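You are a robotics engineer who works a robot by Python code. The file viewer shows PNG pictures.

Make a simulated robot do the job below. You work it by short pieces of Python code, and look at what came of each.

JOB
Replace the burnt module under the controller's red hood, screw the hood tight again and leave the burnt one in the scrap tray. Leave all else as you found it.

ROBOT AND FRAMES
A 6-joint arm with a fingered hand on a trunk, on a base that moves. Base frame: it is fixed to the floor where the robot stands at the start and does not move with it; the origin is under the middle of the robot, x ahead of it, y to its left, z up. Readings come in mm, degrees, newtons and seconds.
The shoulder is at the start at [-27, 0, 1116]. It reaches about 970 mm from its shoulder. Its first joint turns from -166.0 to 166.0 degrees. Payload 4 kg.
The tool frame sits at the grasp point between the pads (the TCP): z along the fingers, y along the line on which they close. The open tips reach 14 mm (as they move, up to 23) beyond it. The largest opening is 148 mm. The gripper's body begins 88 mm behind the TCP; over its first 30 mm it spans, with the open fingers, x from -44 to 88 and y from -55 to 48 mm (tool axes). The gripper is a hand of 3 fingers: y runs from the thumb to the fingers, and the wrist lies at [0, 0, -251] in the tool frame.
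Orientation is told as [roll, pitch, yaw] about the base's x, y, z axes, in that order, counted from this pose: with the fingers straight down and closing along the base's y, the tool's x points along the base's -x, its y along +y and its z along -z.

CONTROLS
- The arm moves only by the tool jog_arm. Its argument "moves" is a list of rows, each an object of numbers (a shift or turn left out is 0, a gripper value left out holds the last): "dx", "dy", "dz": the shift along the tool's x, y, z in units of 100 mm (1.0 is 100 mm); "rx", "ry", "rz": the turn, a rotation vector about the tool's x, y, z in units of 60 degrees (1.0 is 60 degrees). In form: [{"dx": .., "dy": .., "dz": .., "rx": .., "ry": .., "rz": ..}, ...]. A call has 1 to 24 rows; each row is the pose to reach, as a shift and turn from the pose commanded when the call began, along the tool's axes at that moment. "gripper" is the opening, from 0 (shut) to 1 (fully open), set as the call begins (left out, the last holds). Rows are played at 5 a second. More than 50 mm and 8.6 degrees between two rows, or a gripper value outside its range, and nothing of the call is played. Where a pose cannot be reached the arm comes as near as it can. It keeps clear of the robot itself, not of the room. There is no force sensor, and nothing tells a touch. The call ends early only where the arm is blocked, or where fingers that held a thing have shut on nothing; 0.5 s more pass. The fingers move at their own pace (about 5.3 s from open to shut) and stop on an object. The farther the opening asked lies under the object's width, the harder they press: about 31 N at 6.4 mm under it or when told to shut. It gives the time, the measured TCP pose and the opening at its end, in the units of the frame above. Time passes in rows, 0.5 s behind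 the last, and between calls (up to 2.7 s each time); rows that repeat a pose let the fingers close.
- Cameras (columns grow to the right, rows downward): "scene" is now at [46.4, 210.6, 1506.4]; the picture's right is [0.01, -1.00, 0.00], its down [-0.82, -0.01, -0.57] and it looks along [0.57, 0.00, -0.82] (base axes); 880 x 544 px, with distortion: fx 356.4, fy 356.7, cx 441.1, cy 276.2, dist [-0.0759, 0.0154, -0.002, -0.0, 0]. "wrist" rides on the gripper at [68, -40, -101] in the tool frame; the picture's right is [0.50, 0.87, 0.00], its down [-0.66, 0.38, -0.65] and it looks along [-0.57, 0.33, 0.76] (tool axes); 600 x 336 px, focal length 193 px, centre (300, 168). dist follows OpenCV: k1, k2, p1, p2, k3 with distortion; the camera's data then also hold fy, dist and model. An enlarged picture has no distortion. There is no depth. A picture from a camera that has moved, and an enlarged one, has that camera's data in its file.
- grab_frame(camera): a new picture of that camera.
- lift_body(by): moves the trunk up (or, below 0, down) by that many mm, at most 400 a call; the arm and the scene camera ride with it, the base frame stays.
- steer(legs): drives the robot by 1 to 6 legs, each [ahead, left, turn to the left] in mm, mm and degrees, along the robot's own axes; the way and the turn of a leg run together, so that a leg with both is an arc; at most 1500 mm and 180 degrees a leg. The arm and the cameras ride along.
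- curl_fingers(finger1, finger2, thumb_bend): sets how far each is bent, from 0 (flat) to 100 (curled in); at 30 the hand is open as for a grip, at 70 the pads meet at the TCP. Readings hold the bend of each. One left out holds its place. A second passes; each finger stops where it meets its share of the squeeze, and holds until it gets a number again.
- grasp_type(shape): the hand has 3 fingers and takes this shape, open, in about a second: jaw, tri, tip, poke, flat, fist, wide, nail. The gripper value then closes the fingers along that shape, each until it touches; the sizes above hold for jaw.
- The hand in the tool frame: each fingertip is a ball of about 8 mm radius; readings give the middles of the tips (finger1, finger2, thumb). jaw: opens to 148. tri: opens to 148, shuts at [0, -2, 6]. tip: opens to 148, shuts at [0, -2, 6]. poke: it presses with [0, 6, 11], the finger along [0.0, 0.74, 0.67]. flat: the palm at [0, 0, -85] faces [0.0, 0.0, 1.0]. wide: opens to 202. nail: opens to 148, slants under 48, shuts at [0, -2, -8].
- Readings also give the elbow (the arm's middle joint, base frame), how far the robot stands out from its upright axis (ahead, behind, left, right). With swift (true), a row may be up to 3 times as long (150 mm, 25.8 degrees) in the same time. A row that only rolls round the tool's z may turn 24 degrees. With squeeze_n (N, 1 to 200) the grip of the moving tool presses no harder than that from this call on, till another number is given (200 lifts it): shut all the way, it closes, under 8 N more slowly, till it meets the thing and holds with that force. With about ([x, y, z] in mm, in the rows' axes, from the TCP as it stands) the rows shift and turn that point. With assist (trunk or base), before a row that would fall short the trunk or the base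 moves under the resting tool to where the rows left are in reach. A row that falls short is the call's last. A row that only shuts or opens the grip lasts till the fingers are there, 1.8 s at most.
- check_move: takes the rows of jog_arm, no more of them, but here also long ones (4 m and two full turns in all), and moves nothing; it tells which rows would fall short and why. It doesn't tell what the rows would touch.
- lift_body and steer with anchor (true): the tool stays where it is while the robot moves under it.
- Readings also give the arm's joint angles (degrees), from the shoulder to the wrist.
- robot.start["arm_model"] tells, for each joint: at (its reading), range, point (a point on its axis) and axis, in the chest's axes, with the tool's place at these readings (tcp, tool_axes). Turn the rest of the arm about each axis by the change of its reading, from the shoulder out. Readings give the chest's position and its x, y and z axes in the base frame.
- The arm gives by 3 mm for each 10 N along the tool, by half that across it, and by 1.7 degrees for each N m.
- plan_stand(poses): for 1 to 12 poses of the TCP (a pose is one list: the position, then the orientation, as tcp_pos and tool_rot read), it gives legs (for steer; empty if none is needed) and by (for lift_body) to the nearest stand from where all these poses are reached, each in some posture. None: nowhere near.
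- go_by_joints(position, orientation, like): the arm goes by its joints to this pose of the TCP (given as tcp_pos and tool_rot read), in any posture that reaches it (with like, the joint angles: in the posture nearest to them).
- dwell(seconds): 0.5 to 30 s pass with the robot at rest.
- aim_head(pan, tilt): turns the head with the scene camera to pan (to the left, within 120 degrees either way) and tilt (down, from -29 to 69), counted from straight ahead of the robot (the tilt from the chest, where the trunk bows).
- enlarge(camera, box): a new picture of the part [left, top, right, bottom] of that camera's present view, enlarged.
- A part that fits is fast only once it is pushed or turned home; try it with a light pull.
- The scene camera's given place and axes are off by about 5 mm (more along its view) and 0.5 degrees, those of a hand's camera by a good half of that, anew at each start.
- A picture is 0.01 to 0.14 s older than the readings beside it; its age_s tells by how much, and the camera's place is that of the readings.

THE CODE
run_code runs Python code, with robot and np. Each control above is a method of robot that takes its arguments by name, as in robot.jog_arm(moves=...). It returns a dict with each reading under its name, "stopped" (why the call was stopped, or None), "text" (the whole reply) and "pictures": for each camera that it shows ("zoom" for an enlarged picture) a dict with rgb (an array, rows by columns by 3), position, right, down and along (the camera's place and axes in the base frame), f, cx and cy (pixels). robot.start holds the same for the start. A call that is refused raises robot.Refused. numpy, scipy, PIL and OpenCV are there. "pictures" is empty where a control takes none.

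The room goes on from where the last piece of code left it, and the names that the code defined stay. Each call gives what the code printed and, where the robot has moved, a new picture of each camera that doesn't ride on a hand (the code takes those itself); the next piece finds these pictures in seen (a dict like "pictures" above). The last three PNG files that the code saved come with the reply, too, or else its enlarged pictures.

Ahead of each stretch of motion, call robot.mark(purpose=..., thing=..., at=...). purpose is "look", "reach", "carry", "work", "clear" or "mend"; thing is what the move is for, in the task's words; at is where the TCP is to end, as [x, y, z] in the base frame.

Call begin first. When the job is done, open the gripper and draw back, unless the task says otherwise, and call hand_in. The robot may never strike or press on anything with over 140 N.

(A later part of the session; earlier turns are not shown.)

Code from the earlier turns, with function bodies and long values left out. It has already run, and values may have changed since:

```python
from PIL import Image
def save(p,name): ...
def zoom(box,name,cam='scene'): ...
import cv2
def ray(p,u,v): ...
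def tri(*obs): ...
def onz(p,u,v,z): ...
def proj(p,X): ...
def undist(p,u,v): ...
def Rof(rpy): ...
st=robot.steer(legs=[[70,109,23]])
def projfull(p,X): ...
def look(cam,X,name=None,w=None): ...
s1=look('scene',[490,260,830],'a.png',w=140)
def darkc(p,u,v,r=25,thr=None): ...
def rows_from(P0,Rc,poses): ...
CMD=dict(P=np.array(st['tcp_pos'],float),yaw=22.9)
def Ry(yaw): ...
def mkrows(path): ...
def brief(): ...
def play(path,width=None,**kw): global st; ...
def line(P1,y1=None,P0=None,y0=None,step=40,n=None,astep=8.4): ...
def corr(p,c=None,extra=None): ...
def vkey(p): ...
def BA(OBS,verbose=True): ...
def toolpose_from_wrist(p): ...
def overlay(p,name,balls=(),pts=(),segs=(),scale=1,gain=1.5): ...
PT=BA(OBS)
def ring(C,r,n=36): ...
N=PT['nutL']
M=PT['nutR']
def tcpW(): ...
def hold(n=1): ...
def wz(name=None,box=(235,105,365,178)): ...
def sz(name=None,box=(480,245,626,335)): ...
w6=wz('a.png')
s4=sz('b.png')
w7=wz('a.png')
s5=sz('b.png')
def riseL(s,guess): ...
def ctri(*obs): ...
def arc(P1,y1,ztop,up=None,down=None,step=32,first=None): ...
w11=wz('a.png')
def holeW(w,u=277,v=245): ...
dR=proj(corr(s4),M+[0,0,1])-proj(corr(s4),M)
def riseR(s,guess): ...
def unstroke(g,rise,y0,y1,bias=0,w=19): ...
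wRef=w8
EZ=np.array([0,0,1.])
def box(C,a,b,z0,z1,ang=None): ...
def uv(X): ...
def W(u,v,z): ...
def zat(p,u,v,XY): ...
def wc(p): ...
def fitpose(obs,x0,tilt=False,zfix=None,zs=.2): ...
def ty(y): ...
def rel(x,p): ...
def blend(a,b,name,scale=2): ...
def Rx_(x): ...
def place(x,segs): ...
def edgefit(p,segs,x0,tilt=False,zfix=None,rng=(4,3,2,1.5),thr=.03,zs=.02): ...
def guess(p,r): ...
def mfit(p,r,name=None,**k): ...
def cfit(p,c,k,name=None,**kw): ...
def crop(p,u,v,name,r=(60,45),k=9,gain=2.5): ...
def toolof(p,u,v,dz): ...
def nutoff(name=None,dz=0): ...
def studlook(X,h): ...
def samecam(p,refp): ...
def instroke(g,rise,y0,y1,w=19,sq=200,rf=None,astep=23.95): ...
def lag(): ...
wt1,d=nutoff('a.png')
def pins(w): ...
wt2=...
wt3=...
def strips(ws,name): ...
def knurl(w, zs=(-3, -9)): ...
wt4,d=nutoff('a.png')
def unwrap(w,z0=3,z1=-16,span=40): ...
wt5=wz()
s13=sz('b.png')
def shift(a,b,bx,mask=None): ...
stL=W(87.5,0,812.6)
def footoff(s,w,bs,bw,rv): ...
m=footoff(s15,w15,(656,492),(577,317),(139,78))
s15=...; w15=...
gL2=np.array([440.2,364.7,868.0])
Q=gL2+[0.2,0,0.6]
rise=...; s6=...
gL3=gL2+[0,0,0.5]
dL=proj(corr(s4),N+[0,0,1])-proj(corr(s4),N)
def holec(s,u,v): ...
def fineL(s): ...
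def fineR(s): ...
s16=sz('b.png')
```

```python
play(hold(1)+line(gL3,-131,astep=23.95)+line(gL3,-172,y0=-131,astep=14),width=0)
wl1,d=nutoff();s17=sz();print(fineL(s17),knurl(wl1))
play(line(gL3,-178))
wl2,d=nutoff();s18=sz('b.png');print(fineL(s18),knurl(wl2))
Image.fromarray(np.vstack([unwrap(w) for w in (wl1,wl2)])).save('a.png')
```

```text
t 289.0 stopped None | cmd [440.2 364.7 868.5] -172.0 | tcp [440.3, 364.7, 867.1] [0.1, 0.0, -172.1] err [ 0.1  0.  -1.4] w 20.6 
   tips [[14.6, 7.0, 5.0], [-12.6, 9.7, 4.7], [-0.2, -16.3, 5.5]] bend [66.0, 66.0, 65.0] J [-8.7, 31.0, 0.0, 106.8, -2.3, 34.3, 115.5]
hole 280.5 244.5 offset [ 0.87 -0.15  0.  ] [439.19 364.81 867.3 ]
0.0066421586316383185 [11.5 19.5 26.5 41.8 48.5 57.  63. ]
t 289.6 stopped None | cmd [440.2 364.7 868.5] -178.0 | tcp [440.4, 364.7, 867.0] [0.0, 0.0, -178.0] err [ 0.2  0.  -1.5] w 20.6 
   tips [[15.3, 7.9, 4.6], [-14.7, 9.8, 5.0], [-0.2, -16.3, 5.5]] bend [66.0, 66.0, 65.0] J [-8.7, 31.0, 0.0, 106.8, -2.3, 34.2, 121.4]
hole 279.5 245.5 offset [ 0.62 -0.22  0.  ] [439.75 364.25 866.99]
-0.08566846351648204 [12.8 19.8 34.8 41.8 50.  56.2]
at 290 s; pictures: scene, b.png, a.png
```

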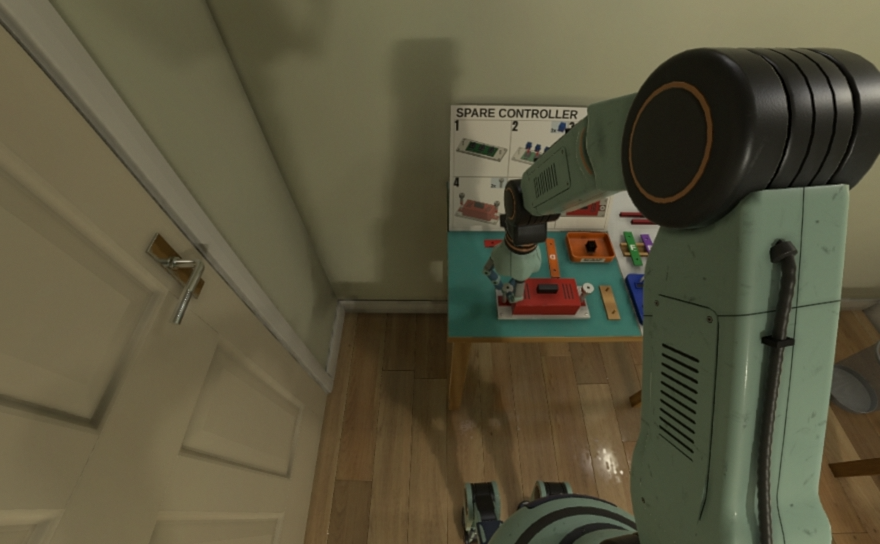

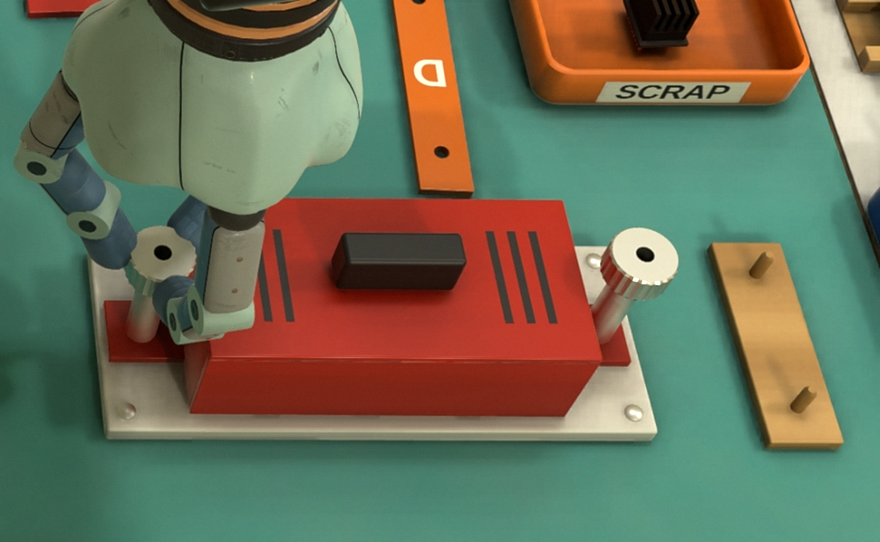

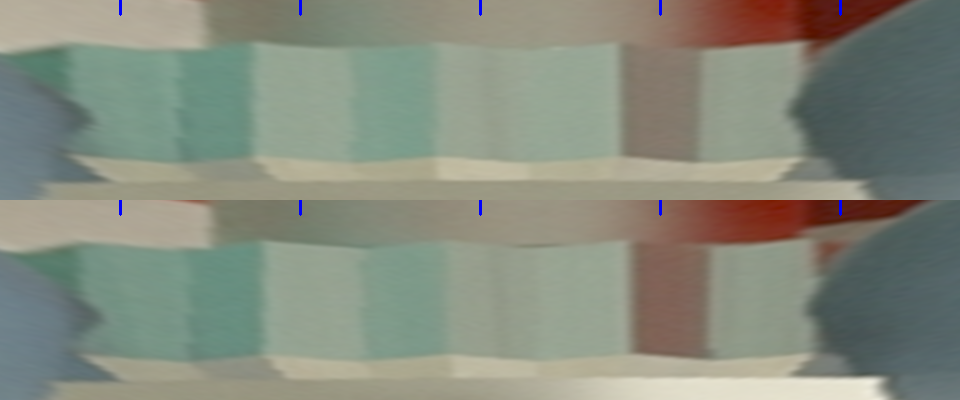

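```python
def f2x(w):
    g=w['rgb'][326:334].astype(np.float32).mean(0);b=(g[:,2]-g[:,1])/(g.sum(1)+1);r=(g[:,2]-g[:,0])/(g.sum(1)+1)
    i=np.where((b>0.005)&(r>0.03))[0];i=i[(i>190)&(i<390)];return (i.min(),i.max(),(i.min()+i.max())/2) if len(i) else None
for n,w_ in dict(w6=w6,w7=w7,wRef=wRef,wt1=wt1,wt2=wt2,wt3=wt3,wt4=wt4,wl1=wl1,wl2=wl2).items(): print(n,f2x(w_),pins(w_))
def tile(ps,bx,k): return np.hstack([cv2.resize(np.clip(p['rgb'][bx[1]:bx[3],bx[0]:bx[2]]*1.6,0,255).astype('uint8'),None,fx=k,fy=k,interpolation=cv2.INTER_CUBIC) for p in ps])
Image.fromarray(tile([s4,s13,s18],(590,220,690,350),5)).save('a.png')
Image.fromarray(np.vstack([unwrap(w) for w in (w11,wt4,wt5)])).save('b.png');print(knurl(w11),knurl(wt5),knurl(w6))
Image.fromarray(np.vstack([tile([w6,wl1],(0,60,600,336),1),tile([wt3,wl2],(0,60,600,336),1)])).save('c.png')
```

```text
w6 (np.int64(238), np.int64(331), np.float64(284.5)) [ 97.3 177.6 484.2 136.3]
w7 (np.int64(226), np.int64(333), np.float64(279.5)) [ 98.2 178.  483.5 131.6]
wRef (np.int64(237), np.int64(336), np.float64(286.5)) [ 95.2 178.  485.8 133.5]
wt1 (np.int64(231), np.int64(337), np.float64(284.0)) [ 96.6 180.  484.2 135.5]
wt2 (np.int64(236), np.int64(342), np.float64(289.0)) [ 97.2 180.3 484.8 135.5]
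wt3 (np.int64(246), np.int64(354), np.float64(300.0)) [ 98.8 181.3 482.1 125. ]
wt4 (np.int64(240), np.int64(346), np.float64(293.0)) [100.  182.  485.5 133.5]
wl1 (np.int64(243), np.int64(345), np.float64(294.0)) [103.6 180.  481.3 124.2]
wl2 (np.int64(252), np.int64(344), np.float64(298.0)) [103.7 180.2 481.9 125.7]
[ 98.8 107.  113.8 121.  128.5 135.5 143.5] [ 73.5  80.5  88.   95.5 102.5 110.5 117. ] [318.5 332.2 340.2 347.8 355.8   2.5  11.2]
at 290 s; pictures: a.png, b.png, c.png
```

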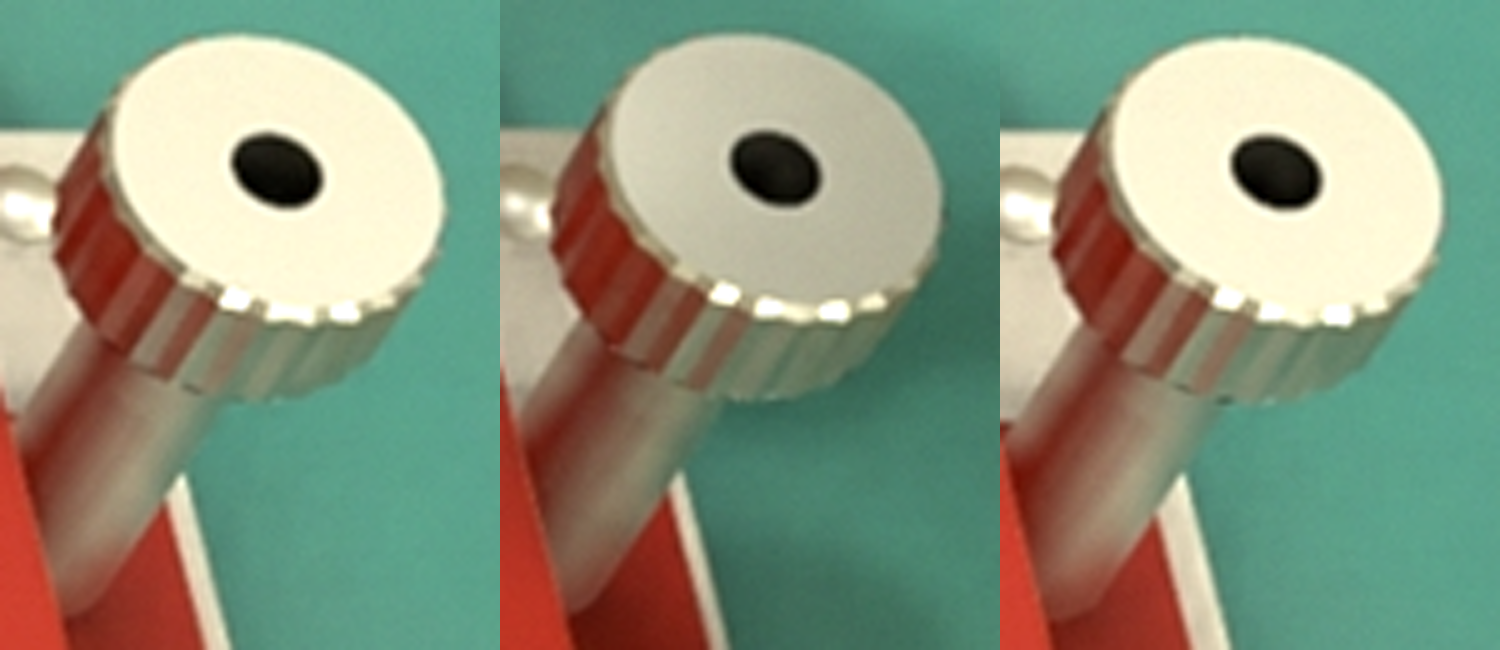

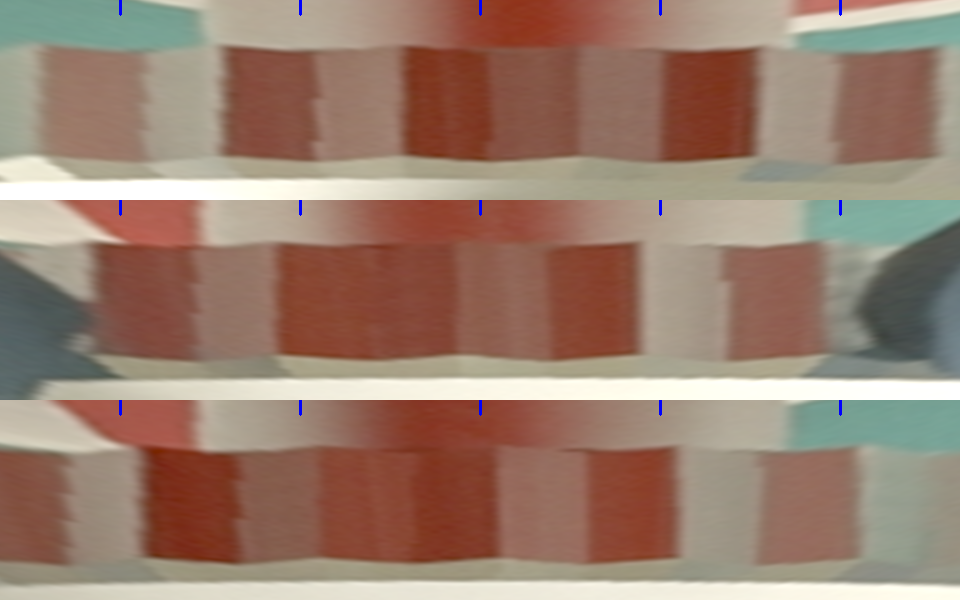

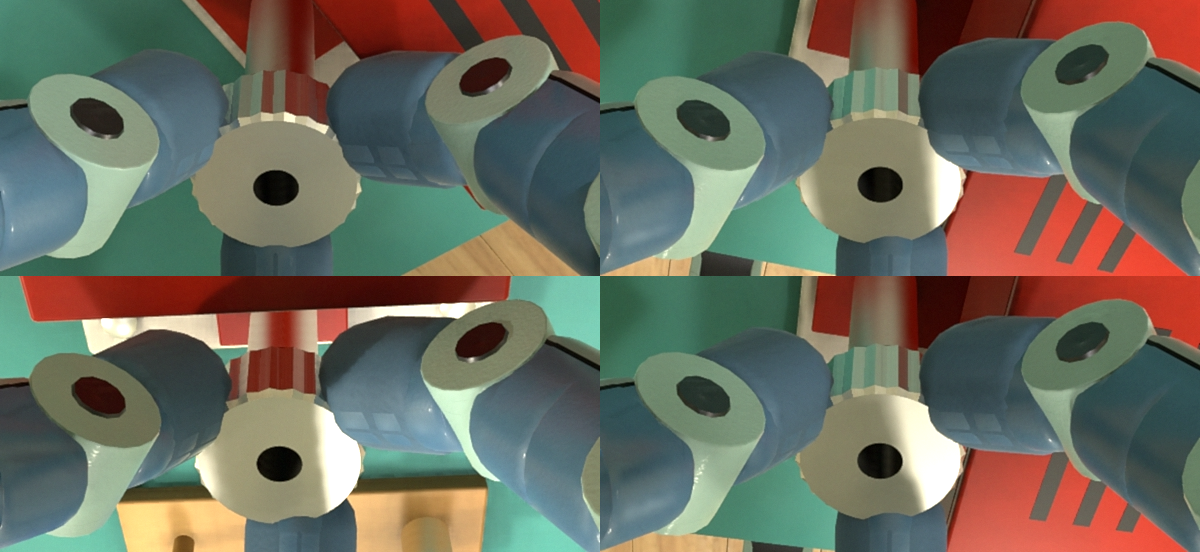

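```python
wls=[wl1,wl2,wz()]
for dy in (11,11,11):
    play(line(gL3,CMD['yaw']-dy,n=1))
    w_=wz();wls.append(w_);print(fineL(sz()),f2x(w_),pins(w_),lag())
Image.fromarray(np.vstack([unwrap(w) for w in wls])).save('a.png')
Image.fromarray(np.vstack([tile(wls[2:4],(0,60,600,336),1),tile(wls[4:6],(0,60,600,336),1)])).save('b.png')
```

```text
t 290.2 stopped None | cmd [440.2 364.7 868.5] -189.0 | tcp [440.6, 364.7, 867.0] [0.0, 0.2, 171.1] err [ 0.4  0.  -1.5] w 20.6 
   tips [[15.3, 7.9, 4.6], [-13.8, 8.5, 4.9], [-0.2, -16.3, 5.5]] bend [66.0, 66.0, 65.0] J [-8.7, 31.0, 0.0, 106.8, -2.3, 34.1, 132.3]
-0.17951110578762336 (np.int64(253), np.int64(341), np.float64(297.0)) [103.6 180.4 482.4 129.3] (array([-2.7, -1.6, -0.7]), -1.7, 0.1)
t 290.8 stopped None | cmd [440.2 364.7 868.5] -200.0 | tcp [440.7, 364.6, 867.0] [0.0, 0.2, 160.3] err [ 0.5 -0.1 -1.5] w 20.6 
   tips [[15.3, 7.9, 4.6], [-13.8, 8.5, 4.9], [-0.2, -16.3, 5.5]] bend [66.0, 66.0, 65.0] J [-8.7, 31.0, 0.0, 106.9, -2.3, 34.0, 143.2]
-0.34057337518232805 (np.int64(245), np.int64(338), np.float64(291.5)) [103.8 180.6 482.9 129.7] (array([-2.7, -1.6, -0.7]), -1.7, 0.3)
t 291.4 stopped None | cmd [440.2 364.7 868.5] -211.0 | tcp [440.6, 364.5, 867.0] [0.0, 0.2, 149.4] err [ 0.4 -0.2 -1.5] w 20.6 
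   tips [[14.8, 6.5, 4.7], [-13.8, 8.5, 4.9], [-0.2, -16.3, 5.5]] bend [66.0, 66.0, 65.0] J [-8.7, 30.9, 0.0, 107.0, -2.4, 33.9, 154.1]
0.14130456872966418 (np.int64(238), np.int64(340), np.float64(289.0)) [103.2 179.8 481.  128.2] (array([-6.3, -1.6, -0.7]), -2.9, 0.4)
at 291 s; pictures: scene, a.png, b.png
```

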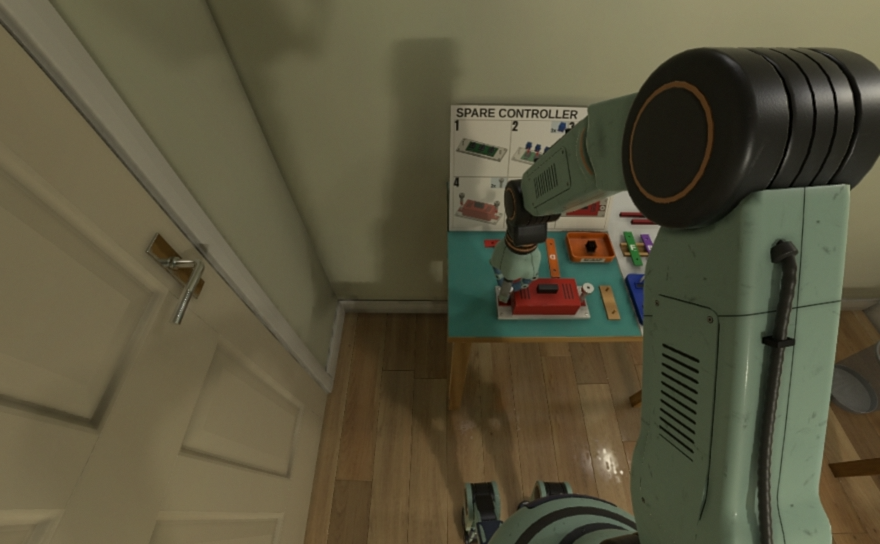

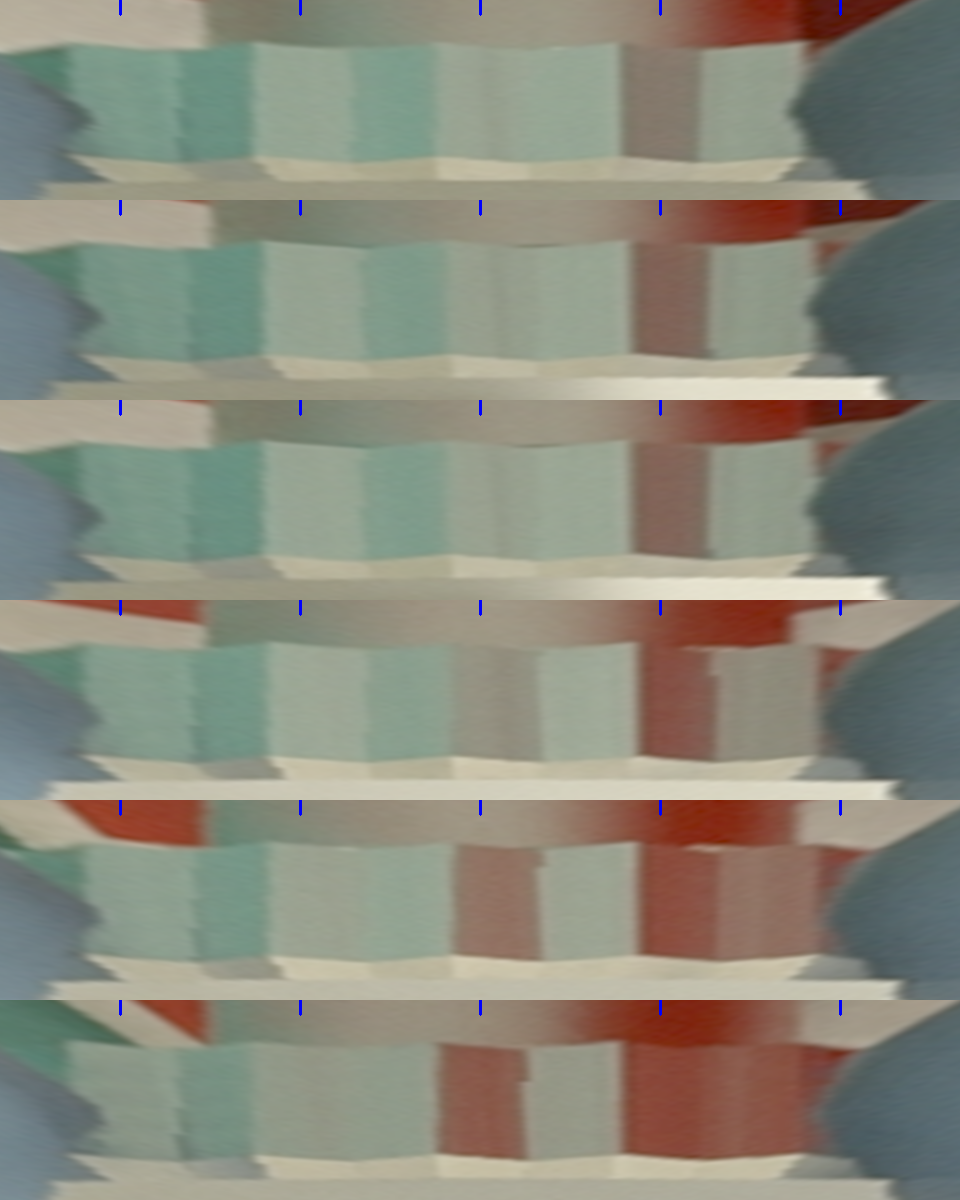

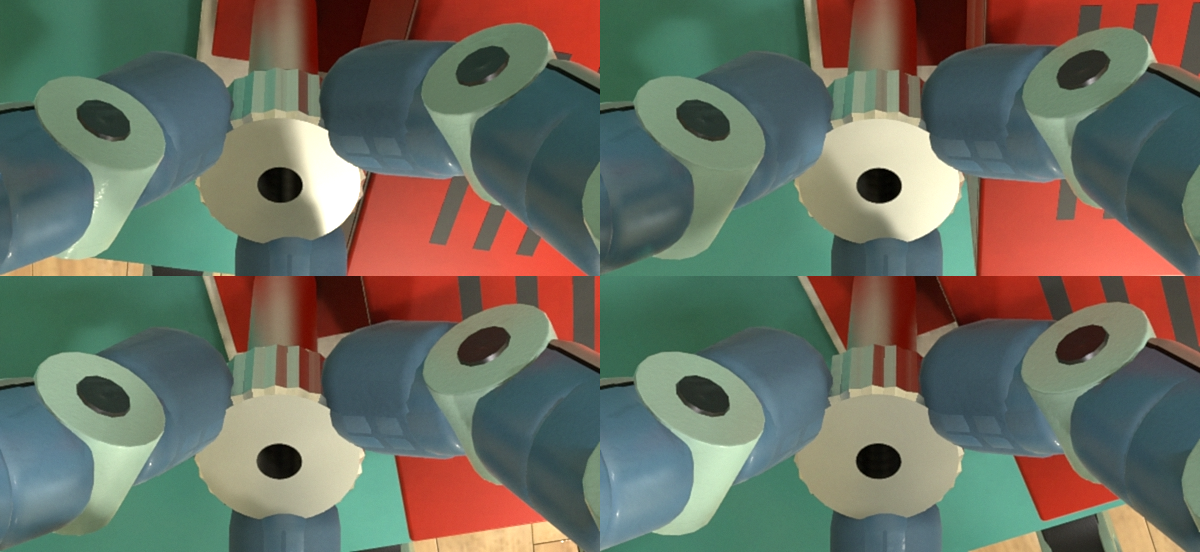

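```python
robot.mark(purpose='work',thing='light pull on the left thumb nut',at=(gL3+[0,0,2.5]).tolist())
play([(gL3+[0,0,2.5],CMD['yaw'])])
w_,d=nutoff('a.png');s19=sz('b.png');print(fineL(s19),fineR(s19),pins(w_))
Image.fromarray(np.vstack([unwrap(w) for w in (wls[-1],w_)])).save('c.png')
```

```text
t 291.7 stopped None | cmd [440.2 364.7 871. ] -211.0 | tcp [440.7, 364.5, 867.3] [0.0, 0.2, 149.4] err [ 0.5 -0.2 -3.7] w 20.6 
   tips [[15.5, 8.1, 4.5], [-13.8, 8.5, 4.9], [-0.2, -16.3, 5.5]] bend [66.0, 66.0, 65.0] J [-8.7, 30.9, 0.0, 107.0, -2.4, 34.0, 154.1]
hole 278.5 244.5 offset [ 0.59 -0.38  0.  ] [439.75 363.99 867.06]
0.08317703326792324 -0.1607820272487394 [103.2 179.7 481.  128.5]
at 292 s; pictures: scene, a.png, b.png, c.png
```

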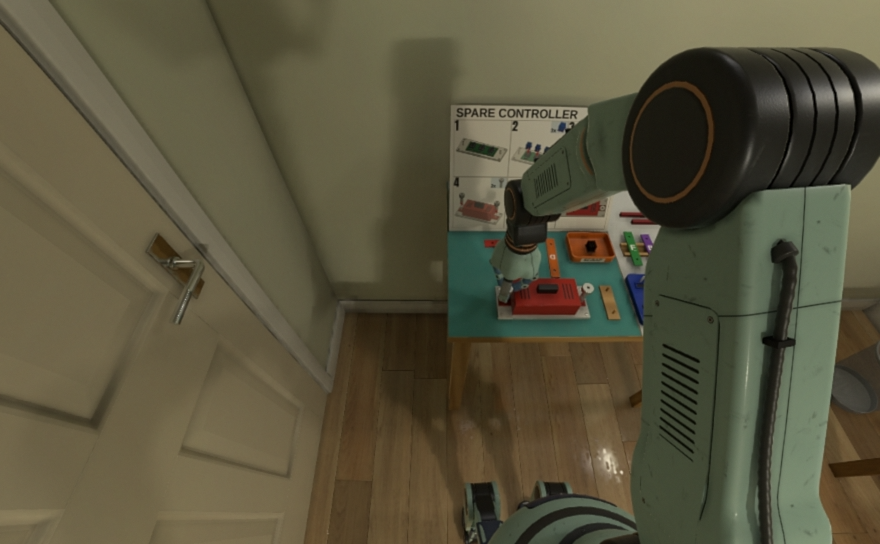

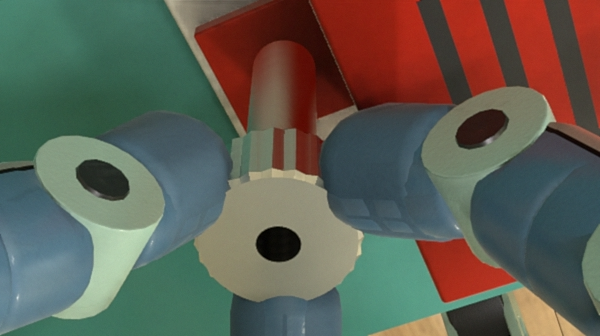

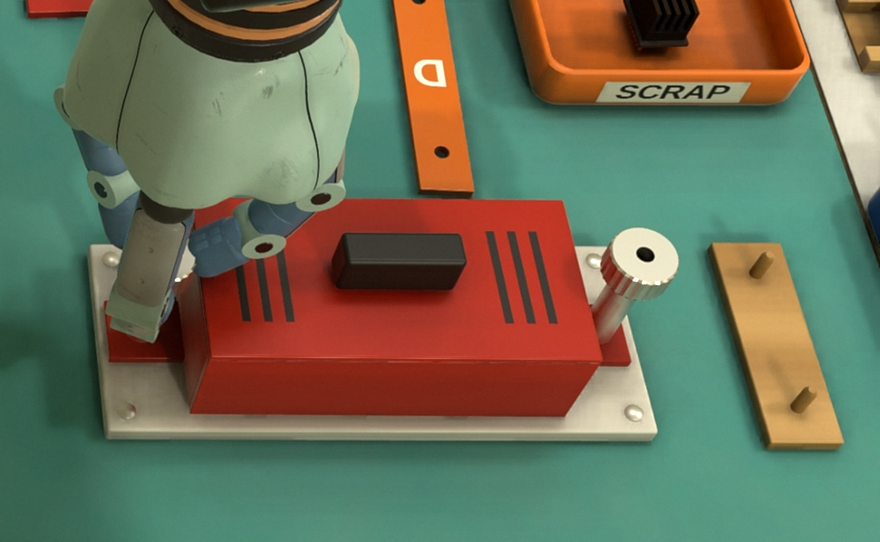

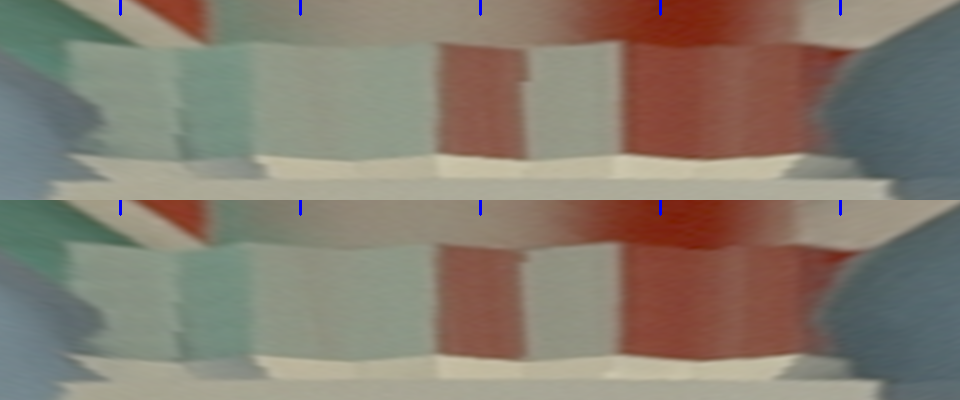

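```python
def regrid(p,r):
    s=r['f']/p['f'];A=np.array([[s,0,r['cx']-.5-s*(p['cx']-.5)],[0,s,r['cy']-.5-s*(p['cy']-.5)]])
    im=p['rgb'].astype(np.float32)
    q=dict(r);q['rgb']=np.clip(cv2.warpAffine(im,A,r['rgb'].shape[1::-1],flags=cv2.INTER_CUBIC,borderMode=cv2.BORDER_REPLICATE),0,255);return q
def bx(r,X,a,b):
    u,v=proj(corr(r),X);return (int(u-a),int(v-b),int(u+a),int(v+b))
def height(r,p,X,stat,ab=(36,26)):
    q=regrid(p,r);dd=proj(corr(r),X+EZ)-proj(corr(r),X)
    a=shift(r,q,bx(r,X,*ab));b=np.mean([shift(r,q,bx(r,Y,22,18)) for Y in stat],0);return (a-b)@dd/(dd@dd)
cur=[sz(box=(520+i,262+j,630+2*i,330+2*j)) for i,j in((0,0),(1,2),(3,1),(5,3),(2,5))]
stat=[PT['rNR'],W(-104,-42,806),PT['Dn'],PT['pegN']-[0,0,6]]
for n,r in dict(s1=s1,s4=s4,s5=s5).items(): print(n,np.array([height(r,p,M+[0,-2,2],stat) for p in cur]))
print('self',height(s1,s4,M+[0,-2,2],stat),height(s4,s5,M+[0,-2,2],stat))
```

```text
s1 [-0.23 -0.17 -0.2  -0.23 -0.19]
s4 [-0.21 -0.15 -0.19 -0.23 -0.17]
s5 [-0.22 -0.15 -0.18 -0.24 -0.16]
self -0.0015007838936924639 -0.01166036763622295
at 292 s; pictures: 448_zoom.png, 449_zoom.png, 450_zoom.png
```

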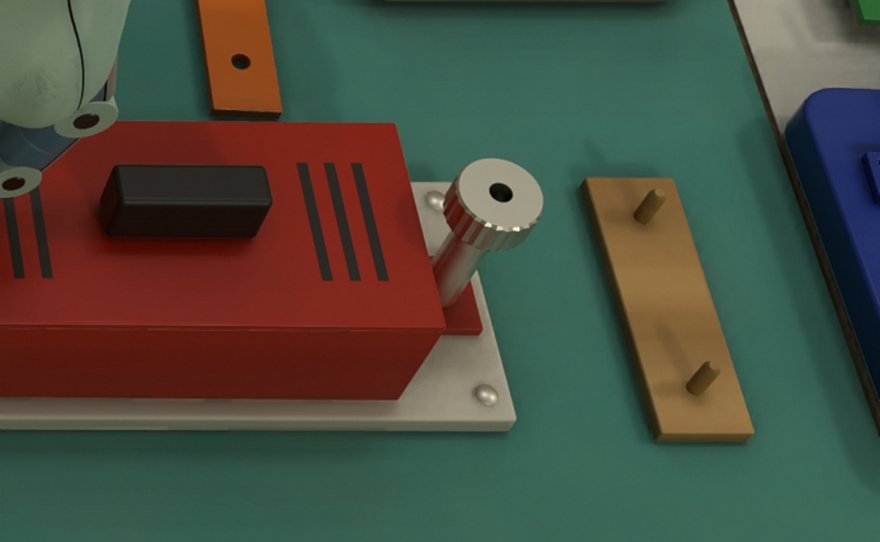

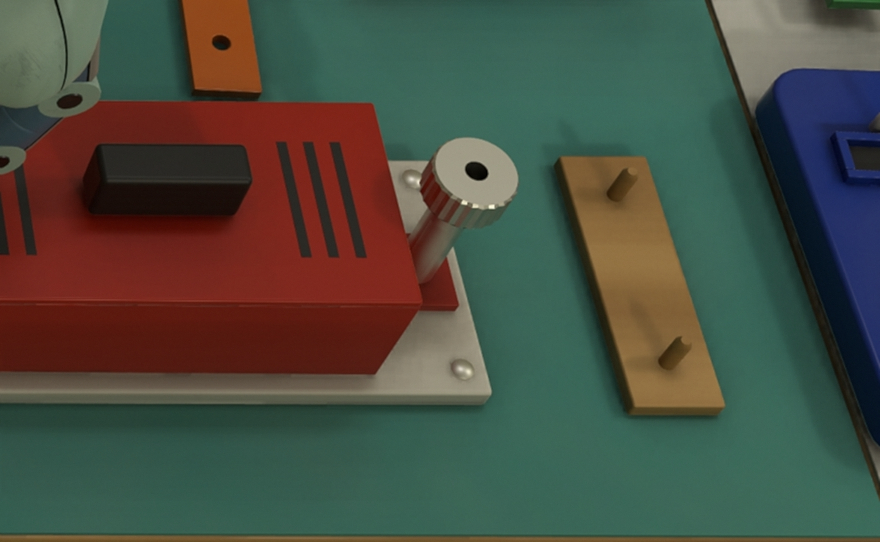

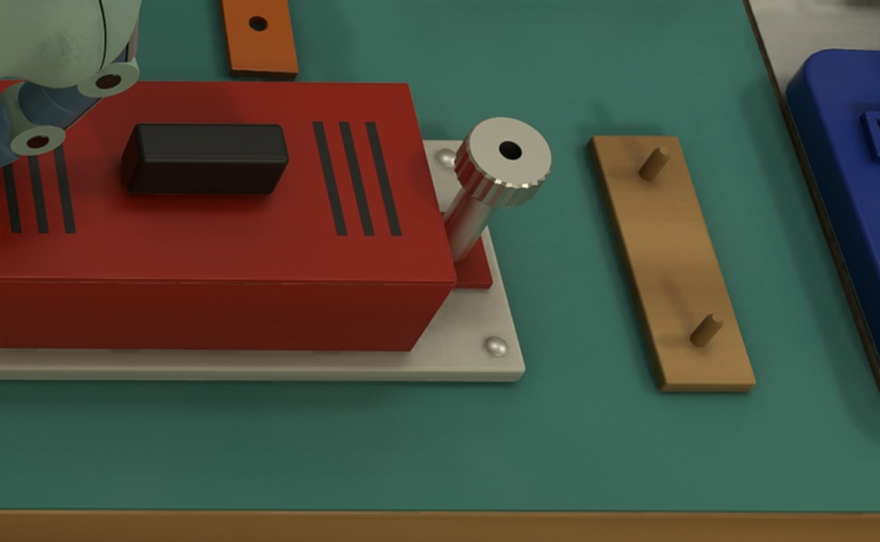

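```python
print({n:round(float(height(s4,p,M+[0,-2,2],stat)),2) for n,p in dict(s13=s13,s6=s6,s16=s16,s17=s17,s18=s18,s19=s19).items()})
end=np.array([405,335,985.])
robot.mark(purpose='clear',thing='left thumb nut',at=end.tolist())
y=CMD['yaw']
play(hold(1),width=44)
wl9=wz()
P=CMD['P']
play([(P+[0,0,18],y),(P+[0,0,45],y),(P+(end-P)*[.4,.4,.75],y),(end,y)],width=70)
Image.fromarray(np.vstack([unwrap(w) for w in (w_,wl9)])).save('c.png')
sE=sz('a.png');sAll=sz('b.png',box=(430,190,790,345))
```

```text
{'s13': -0.01, 's6': -0.07, 's16': 0.01, 's17': -0.21, 's18': -0.19, 's19': -0.2}
t 292.9 stopped None | cmd [440.2 364.7 871. ] -211.0 | tcp [439.7, 364.7, 869.9] [-0.1, 0.2, 149.2] err [-0.5  0.  -1.1] w 45.0 
   tips [[25.6, 14.8, 4.6], [-25.8, 14.8, 6.2], [-0.6, -30.3, 5.6]] bend [58.0, 58.0, 58.0] J [-8.7, 30.6, 0.0, 107.1, -2.4, 34.2, 154.3]
t 294.2 stopped None | cmd [405. 335. 985.] -211.0 | tcp [405.2, 334.4, 984.5] [-0.3, 0.3, 149.2] err [ 0.2 -0.6 -0.5] w 69.9 
   tips [[36.8, 21.9, 6.0], [-36.6, 21.9, 6.5], [0.0, -43.5, 6.0]] bend [51.0, 51.0, 51.0] J [-8.0, 13.1, 0.0, 113.6, -1.7, 45.0, 152.8]
at 294 s; pictures: scene, c.png, a.png, b.png
```

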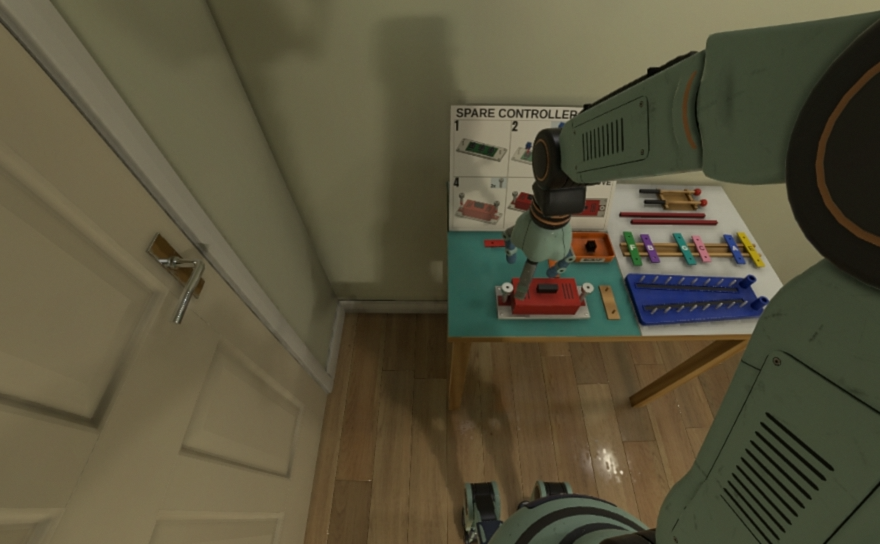

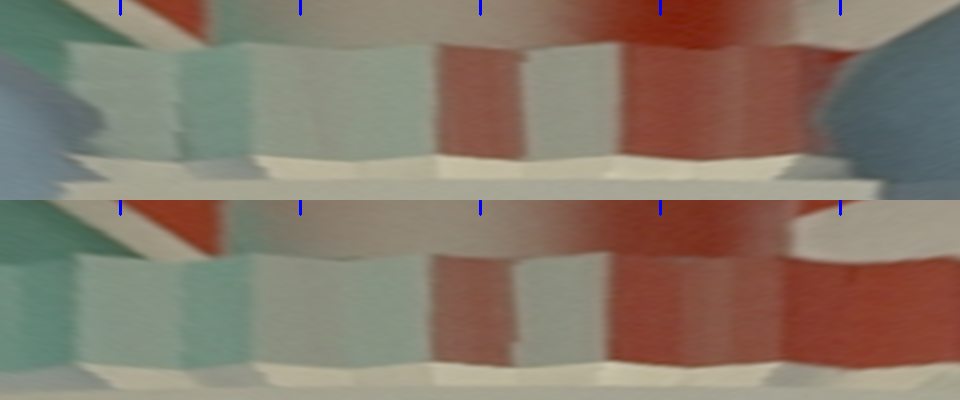

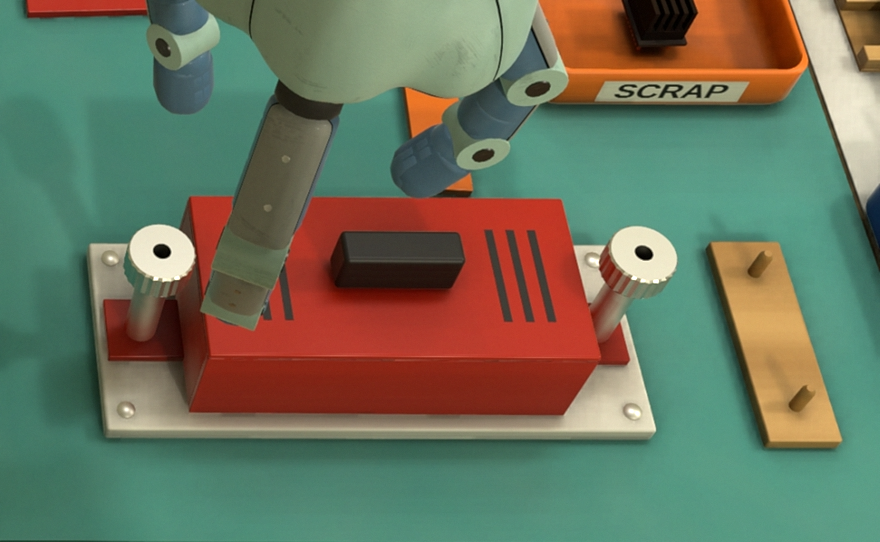

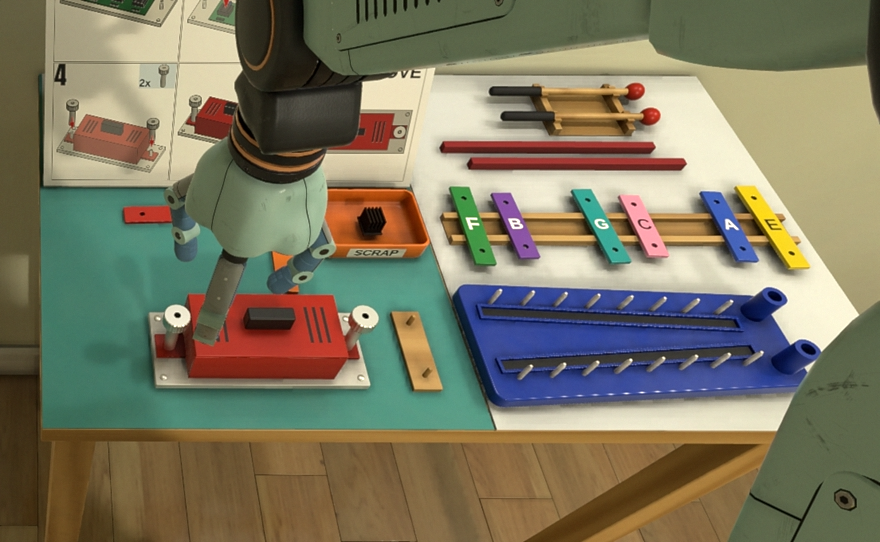

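```python
cur=[sz(box=(482+i,255+j,626+2*i,344+2*j)) for i,j in((0,0),(1,2),(3,1),(5,3))]
statL=[PT['rNL'],W(104,-42,806),PT['rNR']]
print('right',np.array([height(s1,p,M+[0,-2,2],[stat[0],stat[1],stat[3]]) for p in cur+[sE]]))
print('left',np.array([height(s1,p,N+[0,1,0],statL,(24,24)) for p in cur+[sE]]))
blend(s1,regrid(cur[0],s1),'a.png',scale=1.5)
Image.fromarray(np.vstack([tile([s1,regrid(cur[0],s1)],(60,190,200,360),4),tile([s1,regrid(cur[0],s1)],(550,190,690,360),4)])).save('b.png')
wE=robot.grab_frame(camera='wrist')['pictures']['wrist'];save(wE,'c.png')
```

```text
right [-0.12 -0.12 -0.08 -0.07 -0.08]
left [-0.05 -0.05 -0.02 -0.04 -0.03]
at 294 s; pictures: a.png, b.png, c.png
```

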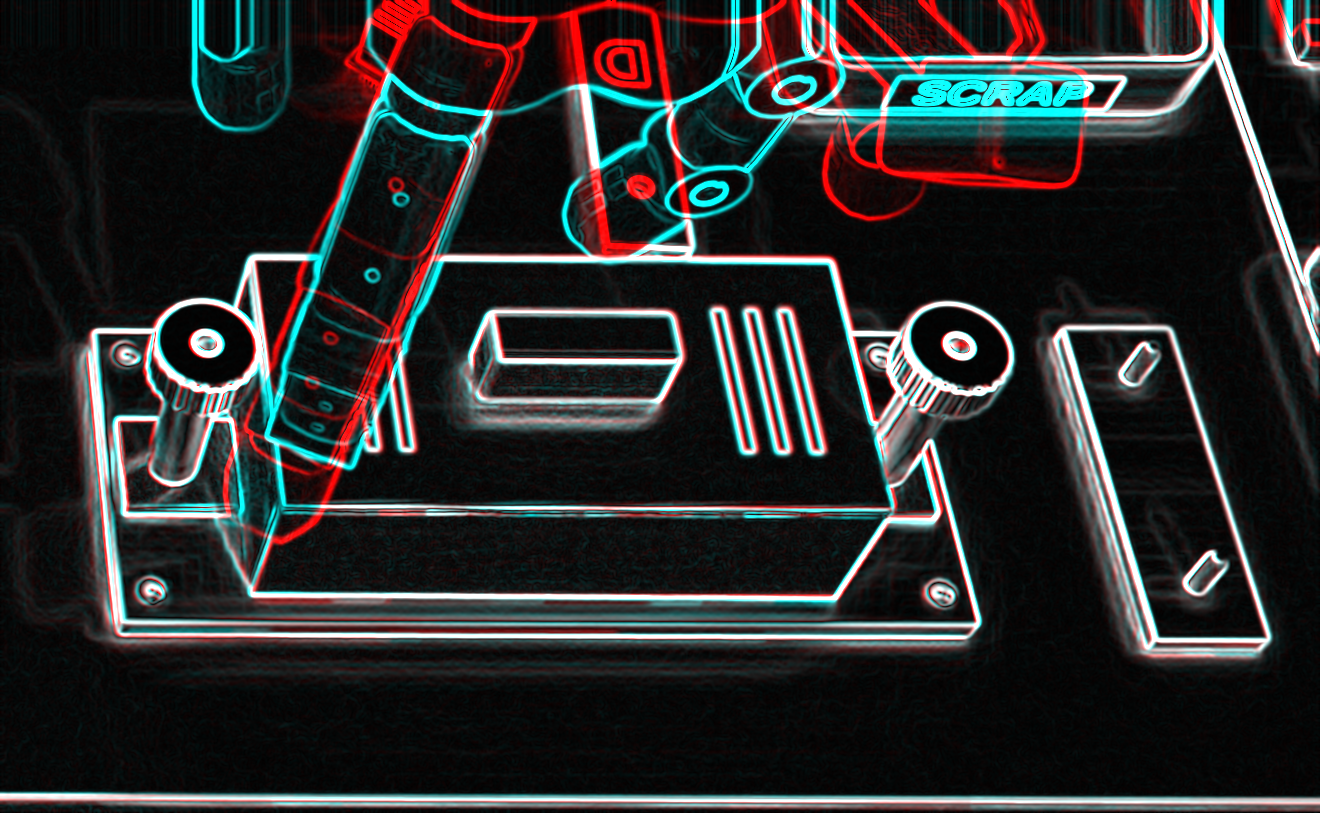

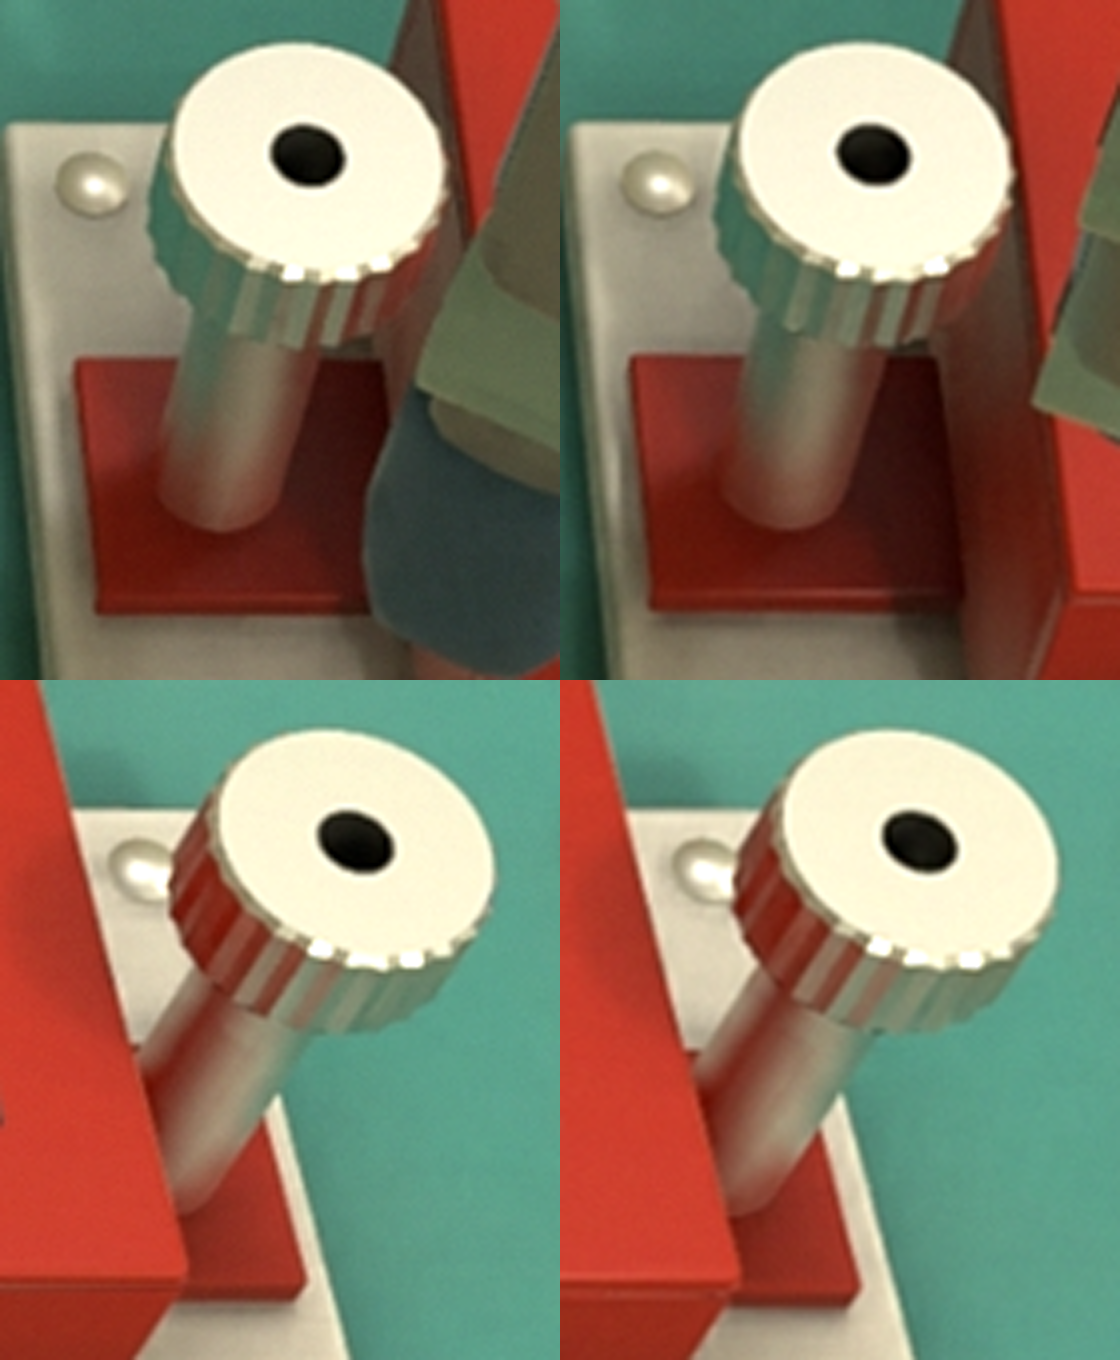

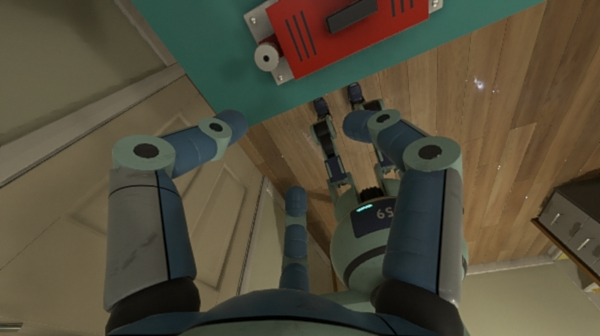

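Request:
hand_in()

```text
Handed in.
```

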